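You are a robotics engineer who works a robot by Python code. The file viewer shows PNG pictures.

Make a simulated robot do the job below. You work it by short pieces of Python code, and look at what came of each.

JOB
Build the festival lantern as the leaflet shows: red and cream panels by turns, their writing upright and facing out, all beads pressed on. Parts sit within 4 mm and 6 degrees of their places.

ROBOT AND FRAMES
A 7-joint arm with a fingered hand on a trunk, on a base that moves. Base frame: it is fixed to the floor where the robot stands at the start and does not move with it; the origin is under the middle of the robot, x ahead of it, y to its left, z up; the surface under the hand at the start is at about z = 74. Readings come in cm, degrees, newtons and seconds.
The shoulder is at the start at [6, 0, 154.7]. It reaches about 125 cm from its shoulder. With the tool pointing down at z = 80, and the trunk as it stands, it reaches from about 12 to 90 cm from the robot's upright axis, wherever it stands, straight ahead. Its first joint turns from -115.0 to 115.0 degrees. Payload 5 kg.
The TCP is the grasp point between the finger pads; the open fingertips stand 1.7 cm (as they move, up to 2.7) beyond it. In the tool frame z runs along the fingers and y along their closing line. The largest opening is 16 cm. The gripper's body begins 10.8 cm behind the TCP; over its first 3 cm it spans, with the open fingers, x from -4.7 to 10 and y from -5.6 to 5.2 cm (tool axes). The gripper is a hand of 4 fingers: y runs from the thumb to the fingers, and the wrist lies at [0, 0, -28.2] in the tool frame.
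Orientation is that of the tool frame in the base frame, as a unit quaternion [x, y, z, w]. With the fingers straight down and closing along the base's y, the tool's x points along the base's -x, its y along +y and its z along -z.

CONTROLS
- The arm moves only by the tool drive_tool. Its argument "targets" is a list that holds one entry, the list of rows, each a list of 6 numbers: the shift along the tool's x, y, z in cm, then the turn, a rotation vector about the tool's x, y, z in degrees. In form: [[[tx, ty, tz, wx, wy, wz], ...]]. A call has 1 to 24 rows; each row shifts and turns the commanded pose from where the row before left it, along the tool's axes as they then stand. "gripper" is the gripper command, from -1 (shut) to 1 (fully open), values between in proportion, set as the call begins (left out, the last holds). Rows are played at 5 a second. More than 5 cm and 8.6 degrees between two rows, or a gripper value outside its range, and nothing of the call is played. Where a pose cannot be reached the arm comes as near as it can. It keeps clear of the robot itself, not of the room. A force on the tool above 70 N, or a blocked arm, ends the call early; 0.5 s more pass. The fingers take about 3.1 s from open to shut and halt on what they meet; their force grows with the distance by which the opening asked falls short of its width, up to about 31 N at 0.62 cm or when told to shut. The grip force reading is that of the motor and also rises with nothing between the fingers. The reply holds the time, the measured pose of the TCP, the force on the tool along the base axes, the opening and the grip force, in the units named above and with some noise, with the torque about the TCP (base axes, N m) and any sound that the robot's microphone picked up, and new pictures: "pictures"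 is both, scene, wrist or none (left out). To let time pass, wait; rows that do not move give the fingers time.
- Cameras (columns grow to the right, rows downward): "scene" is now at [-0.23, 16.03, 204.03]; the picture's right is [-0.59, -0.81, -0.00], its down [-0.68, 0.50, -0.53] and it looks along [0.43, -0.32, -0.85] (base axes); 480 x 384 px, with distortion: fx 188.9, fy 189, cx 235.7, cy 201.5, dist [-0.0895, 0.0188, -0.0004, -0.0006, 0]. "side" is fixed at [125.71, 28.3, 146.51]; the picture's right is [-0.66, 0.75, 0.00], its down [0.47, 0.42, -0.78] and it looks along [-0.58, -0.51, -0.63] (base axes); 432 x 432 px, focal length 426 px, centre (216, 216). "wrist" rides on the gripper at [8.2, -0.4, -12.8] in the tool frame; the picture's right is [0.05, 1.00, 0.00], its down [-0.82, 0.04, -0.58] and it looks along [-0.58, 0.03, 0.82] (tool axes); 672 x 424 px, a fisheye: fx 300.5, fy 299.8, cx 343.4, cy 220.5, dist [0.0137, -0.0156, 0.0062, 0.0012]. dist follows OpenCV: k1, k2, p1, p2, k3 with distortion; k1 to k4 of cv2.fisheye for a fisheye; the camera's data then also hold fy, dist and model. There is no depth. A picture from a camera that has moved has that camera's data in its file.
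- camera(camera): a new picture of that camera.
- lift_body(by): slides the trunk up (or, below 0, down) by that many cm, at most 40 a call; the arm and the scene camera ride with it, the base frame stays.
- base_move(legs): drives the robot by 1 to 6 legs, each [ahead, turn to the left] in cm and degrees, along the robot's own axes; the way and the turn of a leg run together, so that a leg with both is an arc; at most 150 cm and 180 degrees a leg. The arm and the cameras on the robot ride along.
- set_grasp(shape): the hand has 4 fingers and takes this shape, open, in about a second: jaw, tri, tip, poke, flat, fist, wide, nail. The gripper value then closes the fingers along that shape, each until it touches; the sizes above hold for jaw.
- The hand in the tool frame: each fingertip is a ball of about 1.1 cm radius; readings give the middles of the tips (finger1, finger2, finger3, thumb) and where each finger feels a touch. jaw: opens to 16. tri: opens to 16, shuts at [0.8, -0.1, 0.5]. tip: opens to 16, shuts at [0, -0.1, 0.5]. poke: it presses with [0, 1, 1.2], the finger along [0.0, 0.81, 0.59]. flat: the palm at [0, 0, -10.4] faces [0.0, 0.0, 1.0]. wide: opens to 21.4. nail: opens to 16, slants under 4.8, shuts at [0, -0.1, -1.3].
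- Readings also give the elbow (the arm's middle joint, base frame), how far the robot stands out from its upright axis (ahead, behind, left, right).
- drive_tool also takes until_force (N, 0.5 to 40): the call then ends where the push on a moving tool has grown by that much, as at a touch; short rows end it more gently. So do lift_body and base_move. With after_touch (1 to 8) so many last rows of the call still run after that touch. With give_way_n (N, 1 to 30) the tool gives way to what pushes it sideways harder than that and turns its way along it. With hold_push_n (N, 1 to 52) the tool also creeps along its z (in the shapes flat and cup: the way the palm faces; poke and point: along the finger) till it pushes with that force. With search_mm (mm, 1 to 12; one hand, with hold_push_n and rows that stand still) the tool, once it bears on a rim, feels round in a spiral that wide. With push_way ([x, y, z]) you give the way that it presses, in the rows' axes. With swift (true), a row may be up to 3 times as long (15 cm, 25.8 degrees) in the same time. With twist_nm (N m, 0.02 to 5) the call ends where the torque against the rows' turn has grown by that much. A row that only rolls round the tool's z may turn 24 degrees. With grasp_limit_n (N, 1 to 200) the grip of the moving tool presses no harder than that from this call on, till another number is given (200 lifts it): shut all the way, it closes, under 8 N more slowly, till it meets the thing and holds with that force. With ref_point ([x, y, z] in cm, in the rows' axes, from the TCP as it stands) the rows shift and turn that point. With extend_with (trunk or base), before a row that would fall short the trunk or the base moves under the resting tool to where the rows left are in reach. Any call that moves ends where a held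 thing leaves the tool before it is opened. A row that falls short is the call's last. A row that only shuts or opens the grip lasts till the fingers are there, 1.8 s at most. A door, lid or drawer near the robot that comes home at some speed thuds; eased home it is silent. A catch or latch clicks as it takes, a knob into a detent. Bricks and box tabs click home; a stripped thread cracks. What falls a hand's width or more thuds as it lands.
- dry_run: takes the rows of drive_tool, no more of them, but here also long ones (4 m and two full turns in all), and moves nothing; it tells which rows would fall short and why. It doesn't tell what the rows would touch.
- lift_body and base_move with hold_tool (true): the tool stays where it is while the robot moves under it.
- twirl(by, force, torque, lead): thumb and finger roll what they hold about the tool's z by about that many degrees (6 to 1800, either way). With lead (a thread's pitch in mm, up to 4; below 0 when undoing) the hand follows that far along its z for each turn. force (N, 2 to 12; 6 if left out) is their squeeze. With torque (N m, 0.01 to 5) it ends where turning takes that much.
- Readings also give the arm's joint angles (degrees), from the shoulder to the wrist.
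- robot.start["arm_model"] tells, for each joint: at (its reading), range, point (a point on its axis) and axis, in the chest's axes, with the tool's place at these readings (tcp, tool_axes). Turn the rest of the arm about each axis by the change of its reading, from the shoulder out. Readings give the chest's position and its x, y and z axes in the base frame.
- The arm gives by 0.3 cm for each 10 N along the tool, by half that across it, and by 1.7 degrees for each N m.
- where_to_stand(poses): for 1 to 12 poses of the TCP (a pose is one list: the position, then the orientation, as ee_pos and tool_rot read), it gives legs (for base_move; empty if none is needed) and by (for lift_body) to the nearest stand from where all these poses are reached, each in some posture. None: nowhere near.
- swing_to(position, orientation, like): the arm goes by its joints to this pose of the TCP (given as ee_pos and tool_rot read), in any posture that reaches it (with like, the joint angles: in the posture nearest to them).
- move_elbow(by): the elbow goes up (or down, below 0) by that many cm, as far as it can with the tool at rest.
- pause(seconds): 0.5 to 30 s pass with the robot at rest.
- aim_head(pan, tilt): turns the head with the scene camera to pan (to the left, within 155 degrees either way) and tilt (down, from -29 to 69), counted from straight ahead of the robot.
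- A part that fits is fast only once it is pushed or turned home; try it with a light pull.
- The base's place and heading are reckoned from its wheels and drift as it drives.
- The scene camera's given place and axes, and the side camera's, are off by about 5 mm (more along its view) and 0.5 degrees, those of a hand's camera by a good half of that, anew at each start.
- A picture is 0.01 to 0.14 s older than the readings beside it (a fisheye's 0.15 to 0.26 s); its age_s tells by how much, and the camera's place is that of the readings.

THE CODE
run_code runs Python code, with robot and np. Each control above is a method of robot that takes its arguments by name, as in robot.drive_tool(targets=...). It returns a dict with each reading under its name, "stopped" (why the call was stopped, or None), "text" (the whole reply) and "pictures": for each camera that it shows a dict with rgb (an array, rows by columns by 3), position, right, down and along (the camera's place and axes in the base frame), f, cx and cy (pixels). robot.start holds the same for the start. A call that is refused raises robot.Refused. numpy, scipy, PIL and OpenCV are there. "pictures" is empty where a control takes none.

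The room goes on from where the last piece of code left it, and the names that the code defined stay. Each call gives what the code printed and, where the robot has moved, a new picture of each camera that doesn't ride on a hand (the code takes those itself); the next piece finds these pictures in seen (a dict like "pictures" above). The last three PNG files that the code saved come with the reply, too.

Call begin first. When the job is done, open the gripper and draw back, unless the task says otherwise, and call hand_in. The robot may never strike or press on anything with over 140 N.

Request:
begin()

```text
The code runs in /workdir/runs/start0.
t: 0.0
ee_pos: [20.86, -69.73, 101.18]
tool_rot: [0.0, 1.0, 0.001, 0.0]
wrist_force: [-0.4, -0.3, 0.3]
wrist_torque: [-0.02, 0.04, -0.01]
finger_gap: 16.01
grip_force: 0.0
shape: jaw
fingertips: [[2.96, 9.01, 0.67], [0.06, 9.02, 0.72], [-3.01, 9.05, 0.69], [0.07, -9.19, 0.43]]
joint angles: [103.8, 76.9, 38.3, 87.0, -66.2, 41.3, -124.0]
elbow: [-3.25, -48.55, 162.73]
trunk travel left (down, up): [-90.2, 8.8]
robot x, y, heading: [-0.06, 0.14, -0.2]
stands out: [31.0, 31.0, 35.0, 80.5]
chest position: [0.14, -0.04, 154.64]
chest axes: [[1.0, 0.0, 0.0], [0.0, 1.0, 0.0003], [0.0, -0.0003, 1.0]]
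head pan, tilt: [-36.3, 57.7]
at 0 s; pictures: scene, side
```

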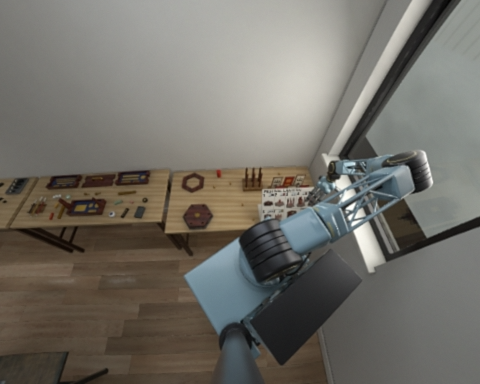

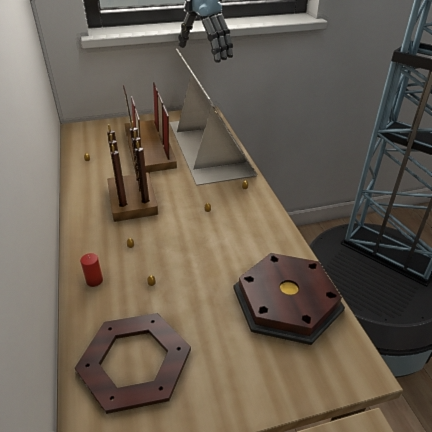

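```python
import numpy as np, cv2
from PIL import Image
print({k:(v if k not in('pictures','text') else '...') for k,v in robot.start.items()})
for k,p in robot.start['pictures'].items():
    print(k,{a:b for a,b in p.items() if a!='rgb'})
r=robot.camera(camera='wrist')
print(r.keys())
p=r['pictures']['wrist']
print({a:b for a,b in p.items() if a!='rgb'})
def save(name,rgb,s=2,box=None):
    im=Image.fromarray(rgb)
    if box: im=im.crop(box)
    im=im.resize((int(im.width*s),int(im.height*s)),Image.LANCZOS)
    im.save(name)
save('w.png',p['rgb'],2)
save('sc.png',robot.start['pictures']['scene']['rgb'],6,(160,150,340,250))
save('si.png',robot.start['pictures']['side']['rgb'],3)
```

```text
{'stopped': None, 'text': '...', 't': 0.0, 'ee_pos': [20.86, -69.73, 101.18], 'tool_rot': [0.0, 1.0, 0.001, 0.0], 'wrist_force': [-0.4, -0.3, 0.3], 'wrist_torque': [-0.02, 0.04, -0.01], 'finger_gap': 16.01, 'grip_force': 0.0, 'shape': 'jaw', 'fingertips': [[2.96, 9.01, 0.67], [0.06, 9.02, 0.72], [-3.01, 9.05, 0.69], [0.07, -9.19, 0.43]], 'joint angles': [103.8, 76.9, 38.3, 87.0, -66.2, 41.3, -124.0], 'elbow': [-3.25, -48.55, 162.73], 'trunk travel left (down, up)': [-90.2, 8.8], 'robot x, y, heading': [-0.06, 0.14, -0.2], 'stands out': [31.0, 31.0, 35.0, 80.5], 'chest position': [0.14, -0.04, 154.64], 'chest axes': [[1.0, 0.0, 0.0], [0.0, 1.0, 0.0003], [0.0, -0.0003, 1.0]], 'head pan, tilt': [-36.3, 57.7], 'pictures': '...', 'arm_model': {'at': [103.83, 76.86, 38.34, 87.02, -66.22, 41.33, -124.04], 'range': [[-112.0, 112.0], [-18.0, 155.0], [-147.0, 147.0], [2.0, 147.0], [-164.0, 164.0], [-115.0, 115.0], [-172.0, 172.0]], 'point': [[6.0, 0.04, -9.99], [6.0, 0.04, 0.01], [2.52, -14.12, 3.42], [-3.2, -48.55, 8.07], [3.73, -58.02, -1.85], [20.87, -69.62, -25.38], [20.87, -69.62, -32.38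]], 'axis': [[0.0, -0.0003, -1.0], [0.971, -0.239, 0.0001], [-0.2328, -0.9455, 0.2276], [0.7954, -0.0504, 0.604], [0.5468, -0.3703, -0.7509], [0.5601, 0.8285, -0.0007], [-0.0003, -0.0006, -1.0]], 'slides': [False, False, False, False, False, False, False], 'tcp': [20.86, -69.64, -53.55], 'tool_axes': [[-1.0, 0.0003, 0.0003], [0.0003, 1.0, -0.0006], [-0.0003, -0.0006, -1.0]]}}
scene {'position': array([ -0.23,  16.03, 204.03]), 'right': array([-5.921e-01, -8.059e-01, -2.000e-04]), 'down': array([-0.6813,  0.5006, -0.5341]), 'along': array([ 0.4305, -0.3161, -0.8454]), 'f': 188.9, 'cx': 235.7, 'cy': 201.5, 'fy': 189.0, 'dist': array([-0.0895,  0.0188, -0.0004, -0.0006,  0.    ]), 'model': 'radial', 'age_s': 0.032}
wrist {'position': array([ 12.76, -70.14, 113.81]), 'right': array([-0.0515,  0.9987,  0.001 ]), 'down': array([0.8158, 0.0414, 0.5768]), 'along': array([ 0.576 ,  0.0305, -0.8169]), 'f': 300.5, 'cx': 343.4, 'cy': 220.5, 'fy': 299.8, 'dist': array([ 0.0137, -0.0156,  0.0062,  0.0012]), 'model': 'fisheye', 'age_s': 0.215}
side {'position': array([125.71,  28.3 , 146.51]), 'right': array([-0.6588,  0.7523,  0.    ]), 'down': array([ 0.4749,  0.4159, -0.7755]), 'along': array([-0.5834, -0.511 , -0.6313]), 'f': 426.4, 'cx': 216.0, 'cy': 216.0, 'age_s': 0.043}
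dict_keys(['stopped', 'text', 'taken', 'pictures'])
{'position': array([ 12.76, -70.14, 113.81]), 'right': array([-0.0515,  0.9987,  0.001 ]), 'down': array([0.8158, 0.0414, 0.5768]), 'along': array([ 0.576 ,  0.0305, -0.8169]), 'f': 300.5, 'cx': 343.4, 'cy': 220.5, 'fy': 299.8, 'dist': array([ 0.0137, -0.0156,  0.0062,  0.0012]), 'model': 'fisheye', 'age_s': 0.215}
at 0 s; pictures: w.png, sc.png, si.png
```

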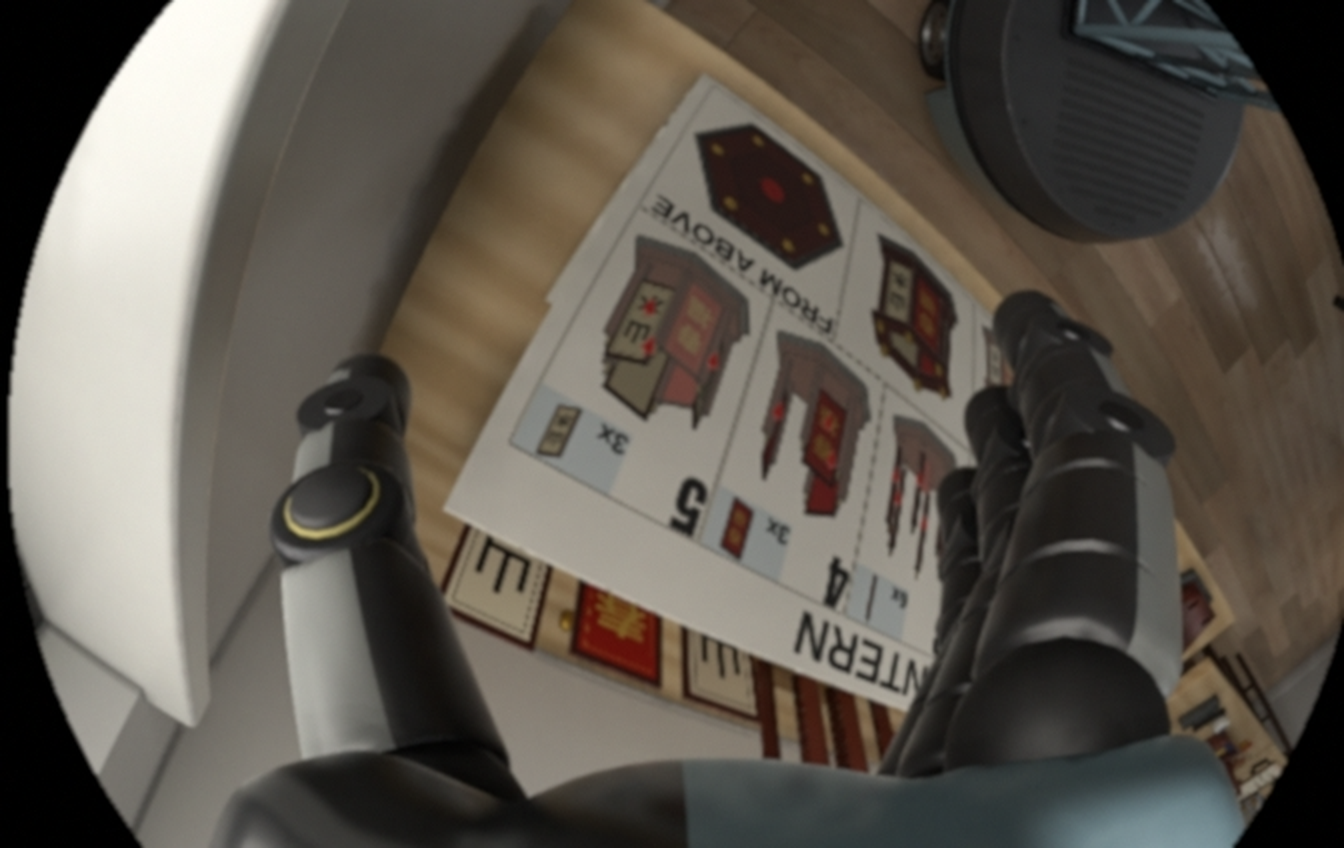

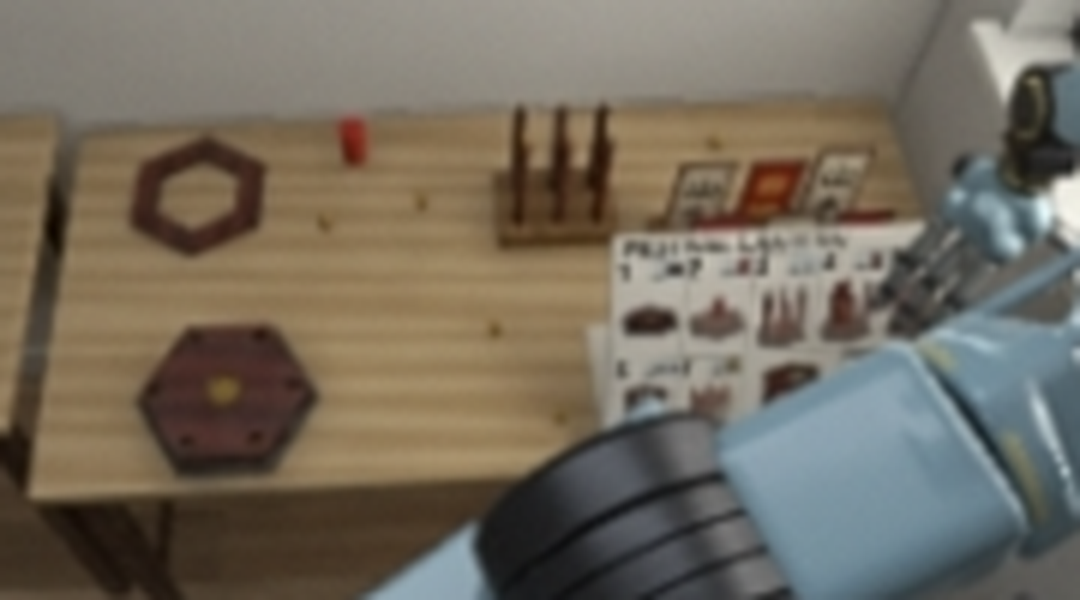

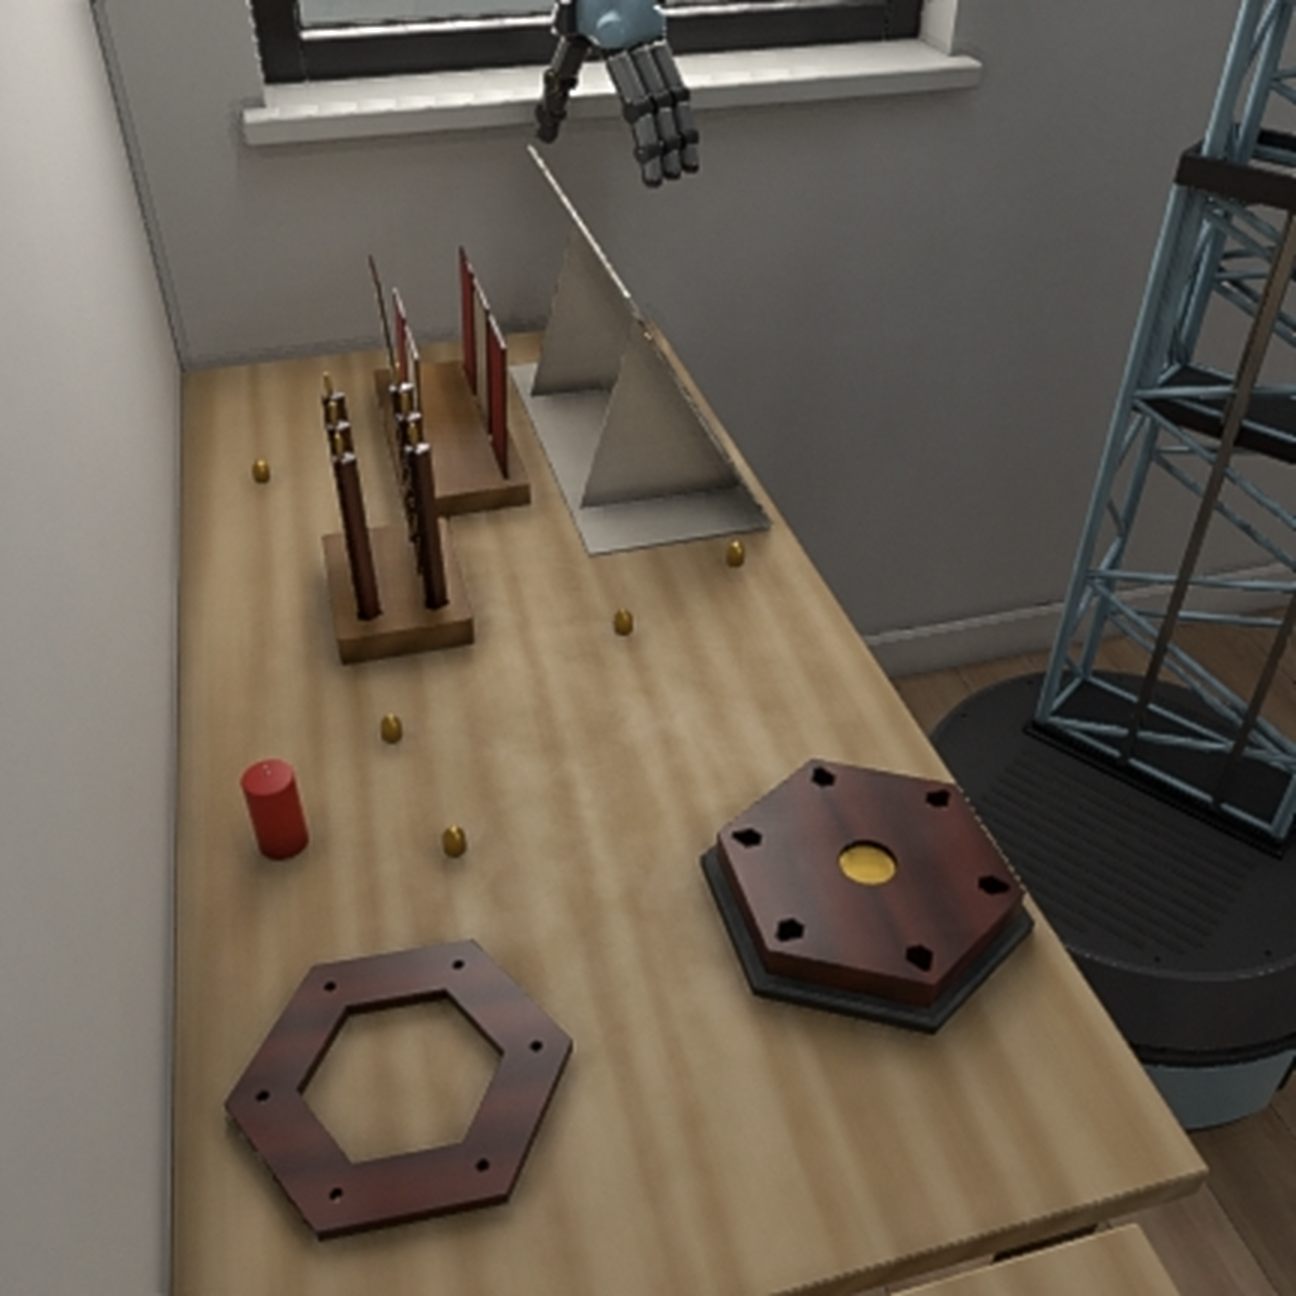

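```python
from scipy.spatial.transform import Rotation as Rot
np.set_printoptions(precision=2,suppress=True,linewidth=150)
def cam_R(p): return np.array([p['right'],p['down'],p['along']]).T
def camK(p): return np.array([[p['f'],0,p['cx']],[0,p.get('fy',p['f']),p['cy']],[0,0,1.]])
def rays(p,uv):
    uv=np.array(uv,float).reshape(-1,1,2)
    if p.get('model')=='fisheye':
        x=(uv[:,0,0]-p['cx'])/p['f']; y=(uv[:,0,1]-p['cy'])/p['fy']
        td=np.hypot(x,y); th=td.copy(); k=p['dist']
        for i in range(20):
            th=td/(1+k[0]*th**2+k[1]*th**4+k[2]*th**6+k[3]*th**8)
        s=np.sin(th)/np.maximum(td,1e-9)
        d=np.c_[x*s,y*s,np.cos(th)]
    else:
        n=cv2.undistortPoints(uv,camK(p),np.array(p.get('dist',np.zeros(5)),float)).reshape(-1,2)
        d=np.c_[n,np.ones(len(n))]
    d=d@cam_R(p).T
    return d/np.linalg.norm(d,axis=1)[:,None]
def onz(p,uv,z):
    d=rays(p,uv); o=np.array(p['position'])
    return o+d*((z-o[2])/d[:,2])[:,None]
def proj(p,P):
    P=np.array(P,float).reshape(-1,3)
    c=(P-np.array(p['position']))@cam_R(p)
    if p.get('model')=='fisheye':
        r=np.hypot(c[:,0],c[:,1]); th=np.arctan2(r,c[:,2]); k=p['dist']
        td=th*(1+k[0]*th**2+k[1]*th**4+k[2]*th**6+k[3]*th**8)
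        s=td/np.maximum(r,1e-9)
        return np.c_[p['cx']+p['f']*c[:,0]*s,p['cy']+p['fy']*c[:,1]*s]
    uv,_=cv2.projectPoints(c,np.zeros(3),np.zeros(3),camK(p),np.array(p.get('dist',np.zeros(5)),float))
    return uv.reshape(-1,2)
def tri(obs):
    A=np.zeros((3,3));b=np.zeros(3)
    for p,uv in obs:
        d=rays(p,[uv])[0];M=np.eye(3)-np.outer(d,d);A+=M;b+=M@np.array(p['position'])
    X=np.linalg.solve(A,b)
    return X,[np.round(proj(p,X)[0]-np.array(uv),1) for p,uv in obs]
SI=robot.start['pictures']['side'];SC=robot.start['pictures']['scene']
def s3(u,v): return ((u+.5)/3-.5,(v+.5)/3-.5)
def c6(u,v): return ((u+.5)/6-.5+160,(v+.5)/6-.5+150)
for n,a,b in [('base c',(867,864),(221,390)),('candle top',(268,778),(352,124)),('bead1',(454,841),(323,223)),('bead2',(391,728),(420,203)),('bead3',(623,621),(494,328)),('bead4',(735,553),(560,417)),('bead5',(261,471),(713,142)),('tablecorner',(1207,1170),(28,492)),('far corner',(185,372),(885,100))]:
    print(n,tri([(SI,s3(*a)),(SC,c6(*b))]))
for n,a in [('tc',(1207,1170)),('tfar',(185,372)),('twall',(175,1290)),('tfr',(650,330)),('leaf',(768,525)),('leaf2',(592,553)),('ring',(400,1075))]:
    print(n,onz(SI,[s3(*a)],74))
```

```text
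base c (array([71.32,  0.35, 79.25]), [array([-1.3, -0.8]), array([-0.3,  0.3])])
candle top (array([ 95.17, -35.24,  82.56]), [array([-3.2, -2.3]), array([-0.4,  0.9])])
bead1 (array([ 87.27, -24.78,  76.68]), [array([-1.5, -1. ]), array([-0.2,  0.4])])
bead2 (array([ 82.25, -37.89,  76.44]), [array([-1.3, -0.9]), array([-0.2,  0.4])])
bead3 (array([ 59.44, -33.49,  76.46]), [array([-1.9, -1.3]), array([-0.4,  0.7])])
bead4 (array([ 44.27, -32.51,  76.23]), [array([-1.2, -0.8]), array([-0.3,  0.5])])
bead5 (array([ 65.62, -78.97,  76.71]), [array([-1.5, -1.2]), array([-0.2,  0.6])])
tablecorner (array([75.15, 26.76, 75.74]), [array([-3.1, -1.7]), array([-0.6,  0.4])])
far corner (array([  56.68, -107.62,   75.26]), [array([-1.8, -1.5]), array([-0.3,  0.8])])
tc [[73.85 27.27 74.  ]]
tfar [[  55.72 -108.46   74.  ]]
twall [[118.51 -13.03  74.  ]]
tfr [[  9.41 -73.39  74.  ]]
leaf [[ 35.65 -34.46  74.  ]]
leaf2 [[ 51.1  -44.54  74.  ]]
ring [[101.5 -14.   74. ]]
at 0 s; pictures: none, as the robot has not moved
```

```python
W0=p
def w2(u,v): return ((u+.5)/2-.5,(v+.5)/2-.5)
TH=np.radians(-32.6)
A=np.array([np.cos(TH),np.sin(TH),0]);B=np.array([-np.sin(TH),np.cos(TH),0]);Z=np.array([0,0,1.])
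def T(a,b,z): return A*a+B*b+Z*z
def toT(P): 
    P=np.array(P); return np.stack([P@A,P@B,P@Z],-1)
X,e=tri([(SI,s3(530,147)),(W0,w2(445,510))]);print(toT(X),e)
X,e=tri([(SI,s3(648,335)),(SC,c6(612,233))]);print(toT(X),e)
print(toT(onz(W0,[w2(703,73)],74.5)))
print(toT(robot.start['ee_pos']))
last=dict(robot.start)
def upd(r):
    global last
    if 'ee_pos' in r: last=r
    return r
def pose(): return np.array(last['ee_pos'],float),Rot.from_quat(last['tool_rot'])
def Rdown(yaw_deg,tilt=0):
    # yaw: base heading of tool -x (camera looks that way); tilt>0 tips the fingers toward that heading
    return Rot.from_euler('z',yaw_deg,degrees=True)*Rot.from_euler('y',-tilt,degrees=True)*Rot.from_quat([0,1,0,0])
def mkrows(p0,R0,p1,R1,step=4.0,astep=7.5,n=None):
    d=np.linalg.norm(p1-p0); rv=(R0.inv()*R1).as_rotvec(); ang=np.degrees(np.linalg.norm(rv))
    if n is None: n=max(1,int(np.ceil(max(d/step,ang/astep))))
    rows=[]
    for i in range(n):
        Ri=R0*Rot.from_rotvec(rv*i/n)
        rows.append(list(Ri.inv().apply((p1-p0)/n))+list(np.degrees(rv/n)))
    return [[float(x) for x in r] for r in rows]
def brief(r):
    s=f"pos {r['ee_pos']} T{toT(r['ee_pos'])} F {r['wrist_force']} gap {r['finger_gap']} grip {r['grip_force']} stop {r['stopped']}"
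    return s
print(Rdown(0).as_quat(),Rdown(0,20).apply([0,0,1]))
p0,R0=pose()
tg=T(42,-28,104)
print(robot.dry_run(targets=[mkrows(p0,R0,tg,Rdown(-32.6,15))])['text'])
```

```text
[ 62.94 -51.37 100.23] [array([-0.2, -0.1]), array([ 0.8, -0.7])]
[63.87 -7.8  99.49] [array([-7.4, -6.3]), array([-1.6,  3.3])]
[[ 48.03 -51.35  74.5 ]]
[ 55.14 -47.51 101.18]
[0. 1. 0. 0.] [ 0.34  0.   -0.94]
every row is in reach
fingertips at the last pose, as now bent (base frame): [[22.9, -37.1, 102.4], [25.3, -38.7, 103.2], [27.8, -40.2, 104.0], [15.4, -53.9, 103.5]]
at 0 s; pictures: scene, side
```

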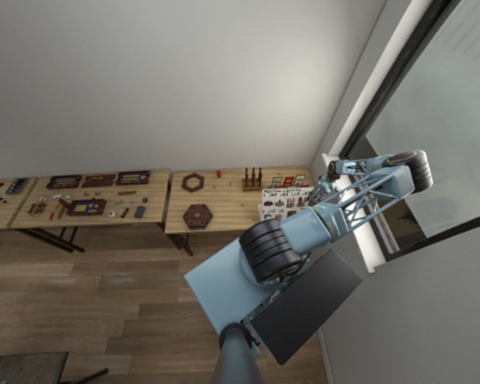

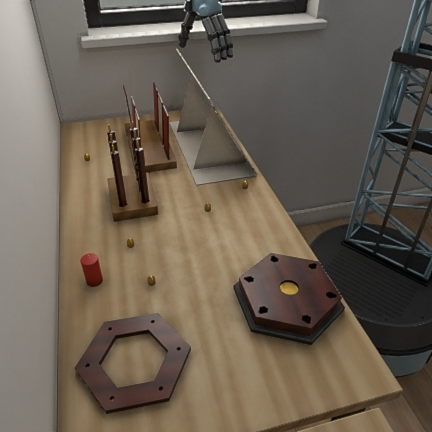

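```python
def go(p1,R1=None,step=4.0,astep=7.5,verbose=True,n=None,**kw):
    p0,R0=pose()
    if R1 is None: R1=R0
    rows=mkrows(p0,R0,np.array(p1,float),R1,step,astep,n)
    for i in range(0,len(rows),24):
        r=upd(robot.drive_tool(targets=[rows[i:i+24]],**kw))
        if r['stopped']: break
    if verbose or r['stopped']:
        pp,RR=pose()
        print(brief(r),'err',pp-np.array(p1),'ang %.2f'%np.degrees((RR.inv()*R1).magnitude()))
    return r
def wrist():
    robot.pause(seconds=0.5) if False else None
    import time; time.sleep(0.35)
    return robot.camera(camera='wrist')['pictures']['wrist']
def plane_view(p,O,ex,ey,w,h,ppc):
    # O top-left corner, ex/ey unit vectors, w,h cm
    xs=(np.arange(int(w*ppc))+.5)/ppc; ys=(np.arange(int(h*ppc))+.5)/ppc
    G=np.array(O)+xs[None,:,None]*ex+ys[:,None,None]*ey
    uv=proj(p,G.reshape(-1,3)).reshape(len(ys),len(xs),2).astype(np.float32)
    return cv2.remap(p['rgb'],uv[...,0],uv[...,1],cv2.INTER_CUBIC)
r=go(pose()[0]+T(-4,0,5))
r=go(T(42,-30,103),Rdown(-32.6,15))
print(r['text'])
L1=wrist()
save('w.png',L1['rgb'][::-1,::-1].copy(),2)
dn=T(-15,0,-25.7);dn/=np.linalg.norm(dn)
save('l.png',plane_view(L1,T(63,-7,100.2)-dn*1,-B,dn,46,32,30),1)
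```

```text
pos [17.37, -67.59, 106.01] T[ 51.05 -47.58 106.01] F [0.3, 0.5, 0.1] gap 16.01 grip 0.1 stop None err [-0.12 -0.02 -0.17] ang 0.00
pos [19.3, -47.64, 103.07] T[ 41.93 -29.74 103.07] F [0.0, 0.1, 0.0] gap 16.01 grip 0.1 stop None err [0.08 0.26 0.07] ang 0.34
t: 2.7
ee_pos: [19.3, -47.64, 103.07]
tool_rot: [0.278, 0.951, -0.039, 0.127]
wrist_force: [0.0, 0.1, 0.0]
wrist_torque: [-0.02, -0.01, 0.0]
finger_gap: 16.01
grip_force: 0.1
shape: jaw
fingertips: [[3.05, 8.96, 0.62], [-0.01, 8.98, 0.6], [-3.01, 9.01, 0.63], [0.07, -9.19, 0.43]]
joint angles: [78.0, 59.3, -2.7, 127.3, -38.0, -21.7, -99.4]
elbow: [15.13, -43.95, 176.3]
joints allow a turn about the tool's z of: [360.0, -140.0]
trunk travel left (down, up): [-90.2, 8.8]
robot x, y, heading: [-0.07, 0.14, -0.2]
stands out: [31.0, 31.0, 35.0, 57.6]
chest position: [0.06, -0.07, 154.7]
chest axes: [[1.0, -0.0002, 0.0], [0.0002, 1.0, 0.0002], [0.0, -0.0002, 1.0]]
head pan, tilt: [-36.3, 57.7]
at 3 s; pictures: scene, side, w.png, l.png
```

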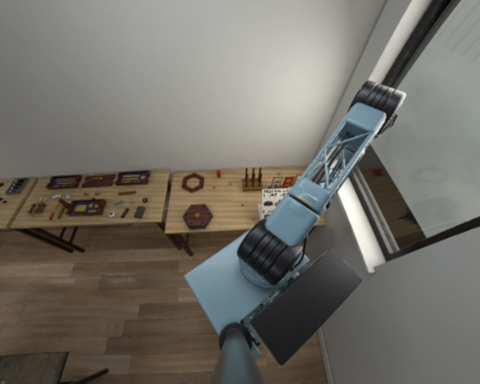

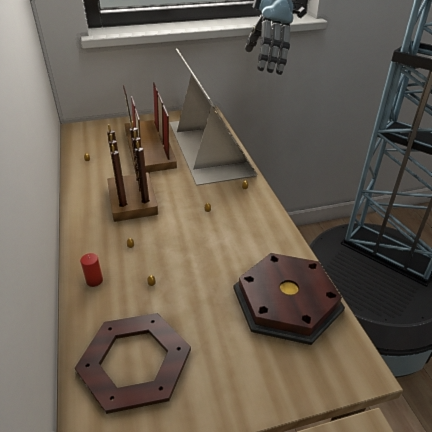

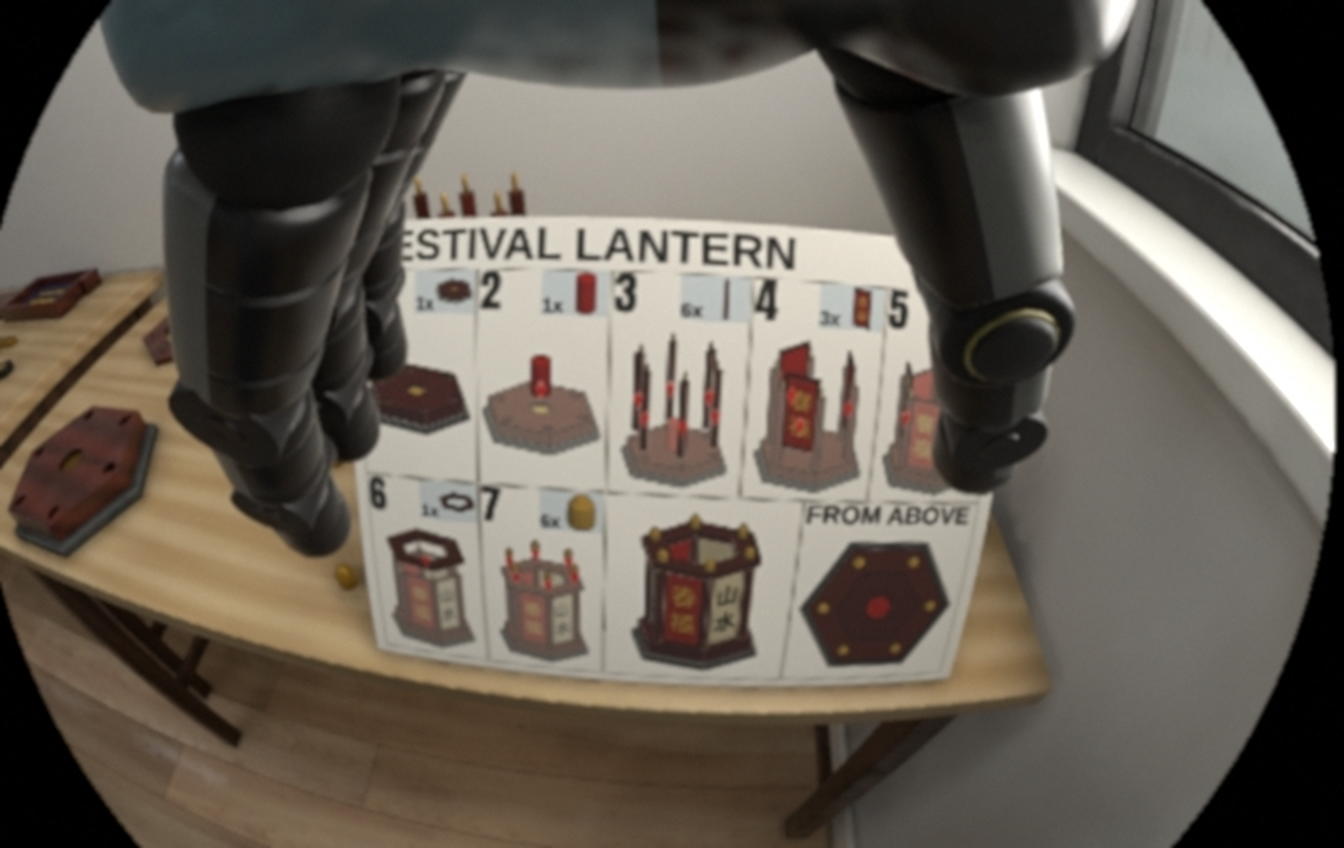

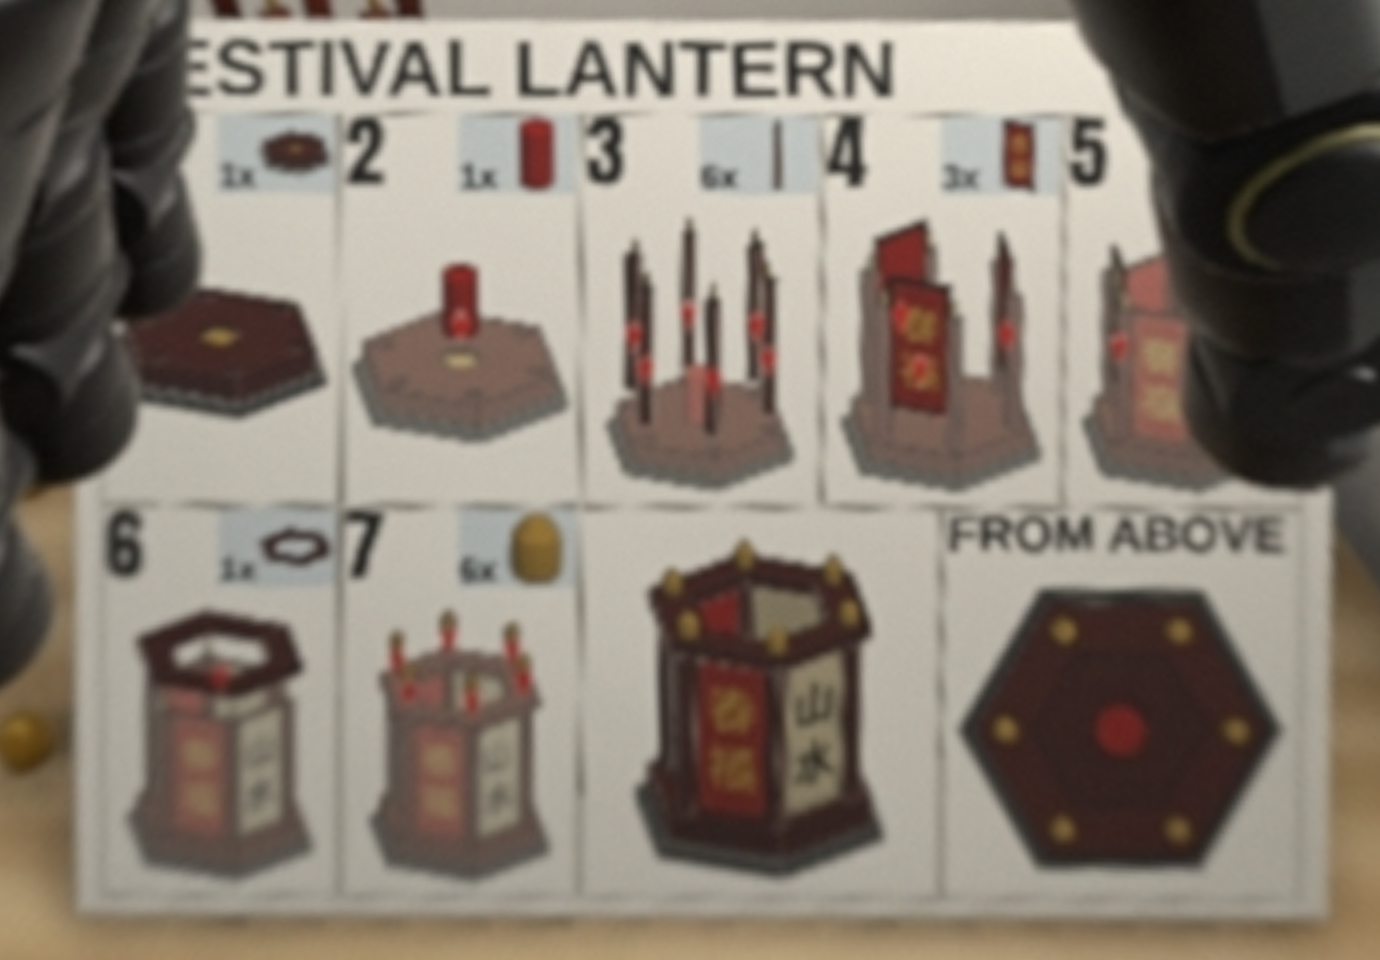

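```python
r=go(T(47,-35,93),Rdown(-32.6,25))
L2=wrist()
save('l2.png',plane_view(L2,T(63,-25,100.2)-dn*1,-B,dn,28,32,40),1)
r=go(T(47,-20,93),Rdown(-32.6,25))
L3=wrist()
save('l3.png',plane_view(L3,T(63,-7,100.2)-dn*1,-B,dn,28,32,40),1)
r=go(T(45,-30,86),Rdown(-32.6,25))
L4=wrist()
save('l4.png',plane_view(L4,T(63,-16,100.2)+dn*14,-B,dn,28,16,50),1)
r=go(T(42,-30,103),Rdown(-32.6,15))
```

```text
pos [20.75, -54.87, 92.97] T[ 47.04 -35.05  92.97] F [0.5, 0.4, 1.0] gap 16.01 grip 0.0 stop None err [ 0.01 -0.06 -0.03] ang 0.46
pos [28.87, -42.23, 92.93] T[ 47.07 -20.02  92.93] F [-0.2, -0.4, 0.0] gap 16.01 grip 0.0 stop None err [ 0.05 -0.06 -0.07] ang 0.26
pos [21.82, -49.61, 86.09] T[ 45.11 -30.04  86.09] F [0.0, 0.8, -0.5] gap 16.01 grip 0.1 stop None err [ 0.07 -0.09  0.09] ang 0.30
pos [19.26, -47.71, 102.8] T[ 41.93 -29.82 102.8 ] F [-0.2, 0.5, -0.3] gap 16.01 grip 0.1 stop None err [ 0.04  0.19 -0.2 ] ang 0.43
at 8 s; pictures: scene, side, l2.png, l3.png, l4.png
```

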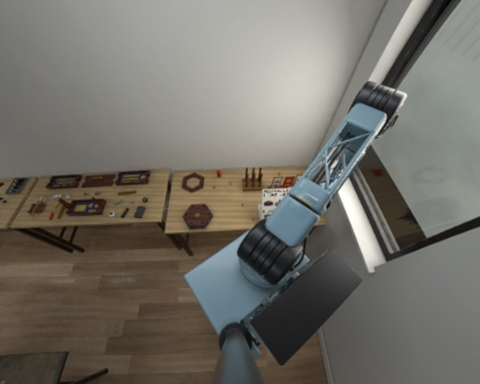

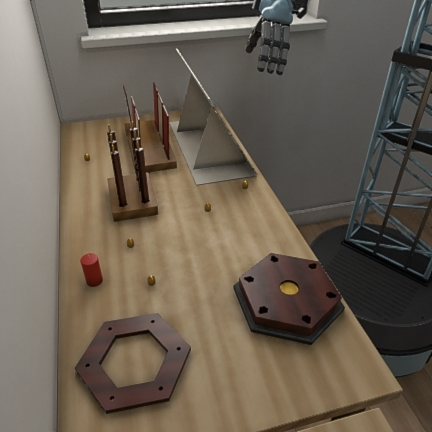

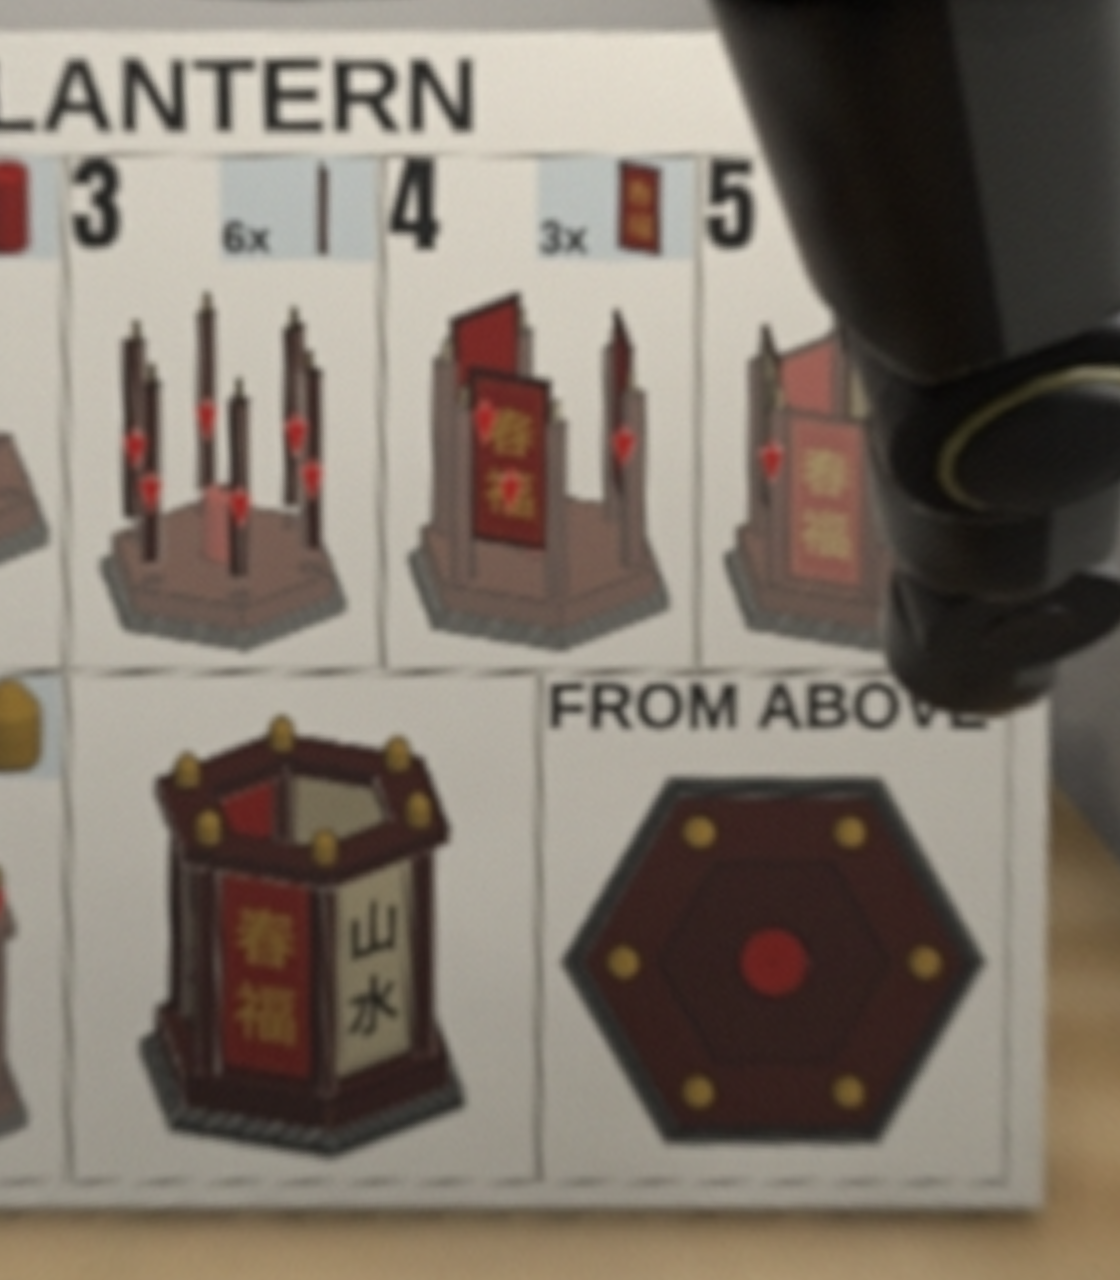

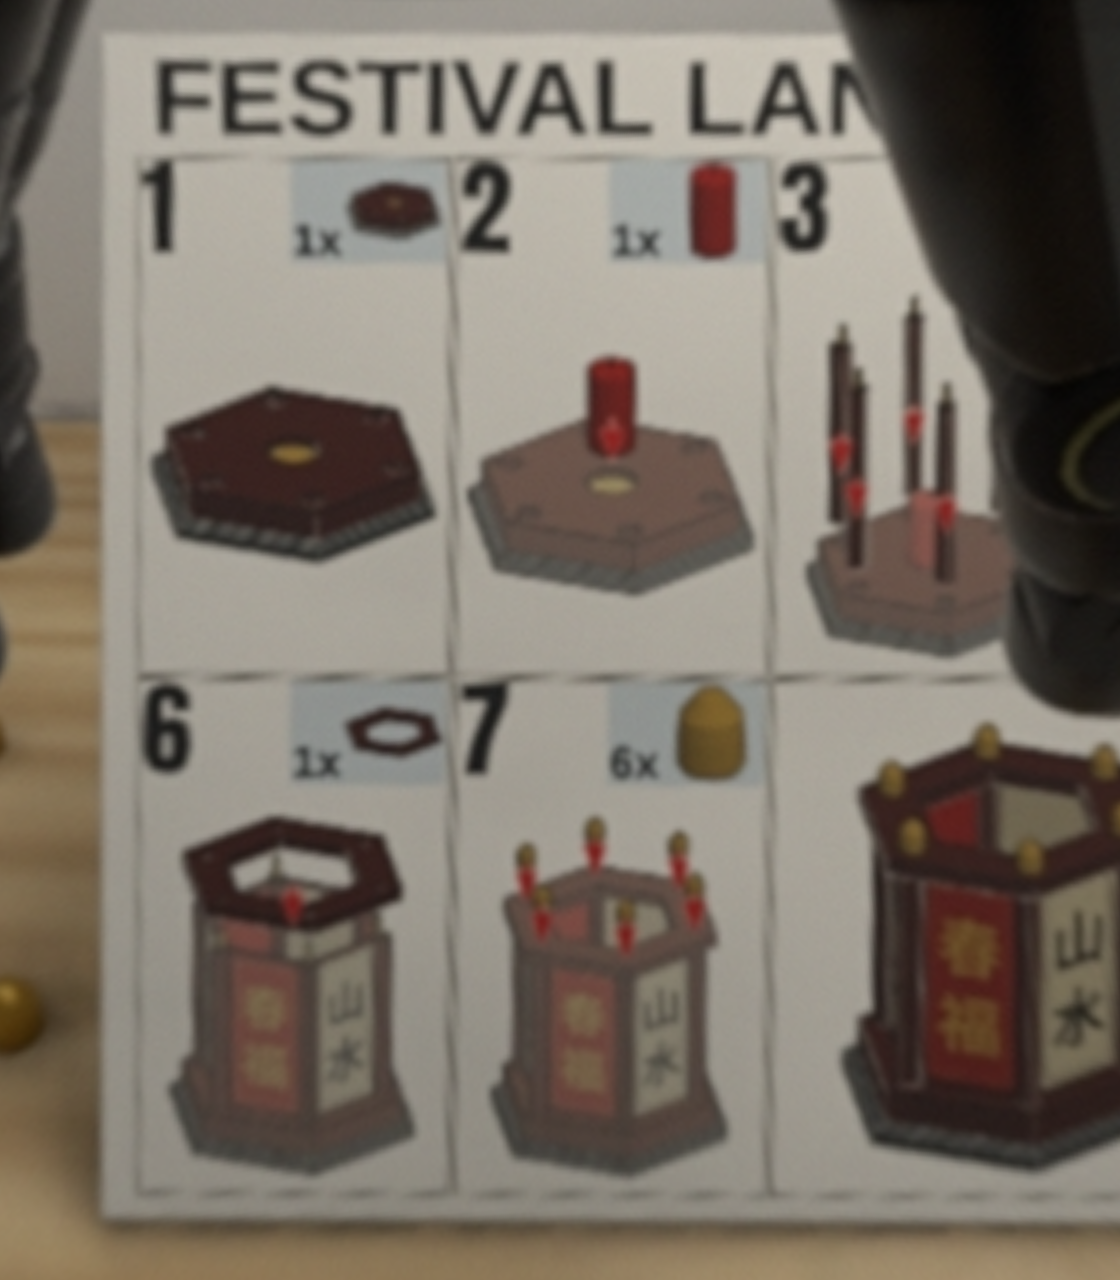

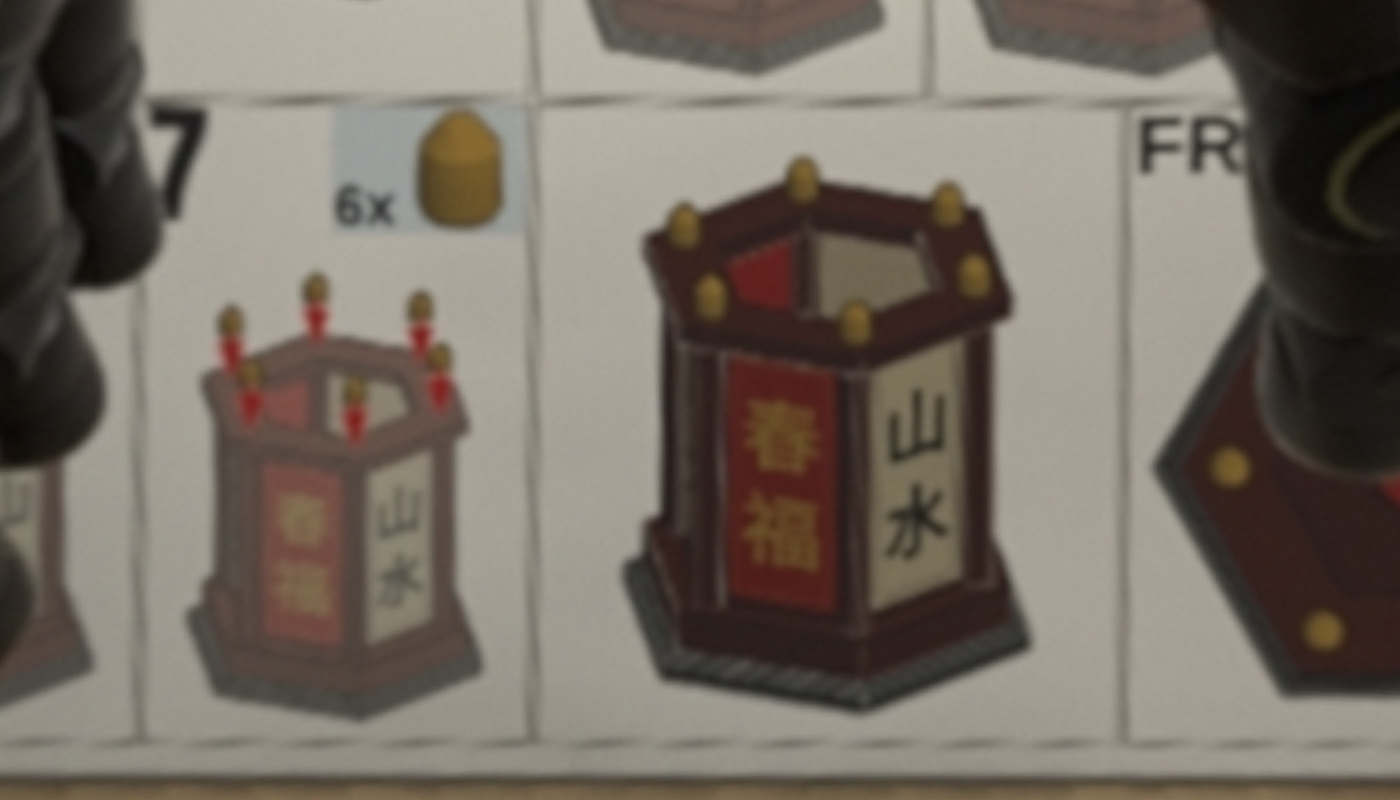

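```python
r=go(T(42,-10,115),Rdown(-32.6,0))
r=go(T(50,5,118),Rdown(-32.6,0))
print(r['joint angles'],r['elbow'],r['stands out'])
# target stand a=11,b=7
tg=T(11,7,0); hd=np.degrees(np.arctan2(tg[1],tg[0])); print(tg,hd)
r=upd(robot.base_move(legs=[[float(np.hypot(tg[0],tg[1])),0]]))
print(r['text'])
```

```text
pos [29.78, -31.2, 115.25] T[ 41.9  -10.24 115.25] F [0.1, 0.0, -0.1] gap 16.01 grip 0.0 stop None err [-0.22 -0.15  0.25] ang 0.26
pos [44.91, -22.92, 117.96] T[ 50.18   4.89 117.96] F [0.2, -0.9, -0.3] gap 16.01 grip 0.0 stop None err [ 0.09 -0.19 -0.04] ang 0.24
[33.0, 38.3, 2.9, 133.7, -12.4, 8.0, -75.8] [34.87, -18.58, 191.01] [53.9, 31.0, 35.0, 35.0]
[13.04 -0.03  0.  ] -0.12880770915151235
t: 13.0
ee_pos: [58.06, -22.76, 118.1]
tool_rot: [0.28, 0.96, 0.0, 0.001]
wrist_force: [-1.2, 0.9, 0.1]
wrist_torque: [-0.03, 0.0, -0.02]
finger_gap: 16.01
grip_force: 0.1
shape: jaw
fingertips: [[3.05, 8.96, 0.62], [-0.01, 8.98, 0.6], [-3.01, 9.01, 0.63], [0.07, -9.19, 0.43]]
joint angles: [33.1, 38.3, 2.9, 133.6, -12.4, 8.2, -75.8]
elbow: [47.85, -18.62, 191.43]
trunk travel left (down, up): [-90.1, 8.9]
robot x, y, heading: [13.37, 0.3, 0.2]
stands out: [54.0, 31.0, 35.0, 35.0]
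chest position: [13.07, -0.01, 154.66]
chest axes: [[1.0, 0.0014, -0.0004], [-0.0014, 1.0, 0.0], [0.0004, 0.0, 1.0]]
head pan, tilt: [-36.3, 57.7]
at 13 s; pictures: scene, side
```

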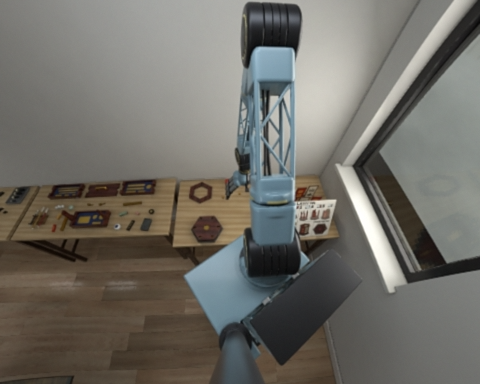

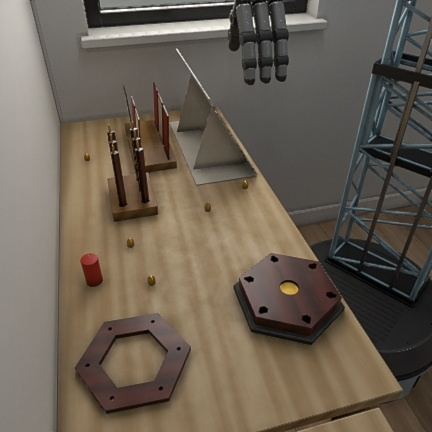

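```python
r=upd(robot.lift_body(by=-12,hold_tool=True));print(brief(r),r['joint angles'])
R0_=Rdown(-32.6,0)
def rot180(p): return p['rgb'][::-1,::-1].copy()
S={}
r=go(T(70,-5,112),R0_); S['a']=wrist(); save('a.png',rot180(S['a']),2)
r=go(T(76,-28,112),R0_); S['b']=wrist(); save('b.png',rot180(S['b']),2)
print(r['joint angles'],r['elbow'])
r=go(T(92,-28,112),R0_); S['c']=wrist(); save('c.png',rot180(S['c']),2)
print(r['joint angles'],r['elbow'])
```

```text
pos [58.0, -22.64, 118.08] T[ 61.06  12.18 118.08] F [1.3, -0.6, -0.7] gap 16.01 grip 0.1 stop None [38.5, 23.0, 9.1, 134.6, -9.0, 22.9, -79.2]
pos [56.31, -42.11, 111.9] T[ 70.13  -5.14 111.9 ] F [-0.2, -0.3, 0.7] gap 16.01 grip 0.2 stop None err [ 0.03 -0.18 -0.1 ] ang 0.18
pos [48.7, -64.69, 112.04] T[ 75.88 -28.26 112.04] F [0.2, 0.1, 0.2] gap 16.01 grip 0.1 stop None err [-0.24 -0.15  0.04] ang 0.18
[73.8, 47.3, 11.7, 95.2, -13.4, 39.0, -112.6] [31.24, -37.67, 173.38]
pos [62.32, -72.88, 111.86] T[ 91.77 -27.82 111.86] F [0.6, 0.3, -0.2] gap 16.01 grip 0.1 stop None err [-0.1   0.28 -0.14] ang 0.35
[65.5, 60.3, 11.8, 66.9, -13.0, 54.2, -109.2] [38.77, -41.1, 163.64]
at 21 s; pictures: scene, side, a.png, b.png, c.png
```

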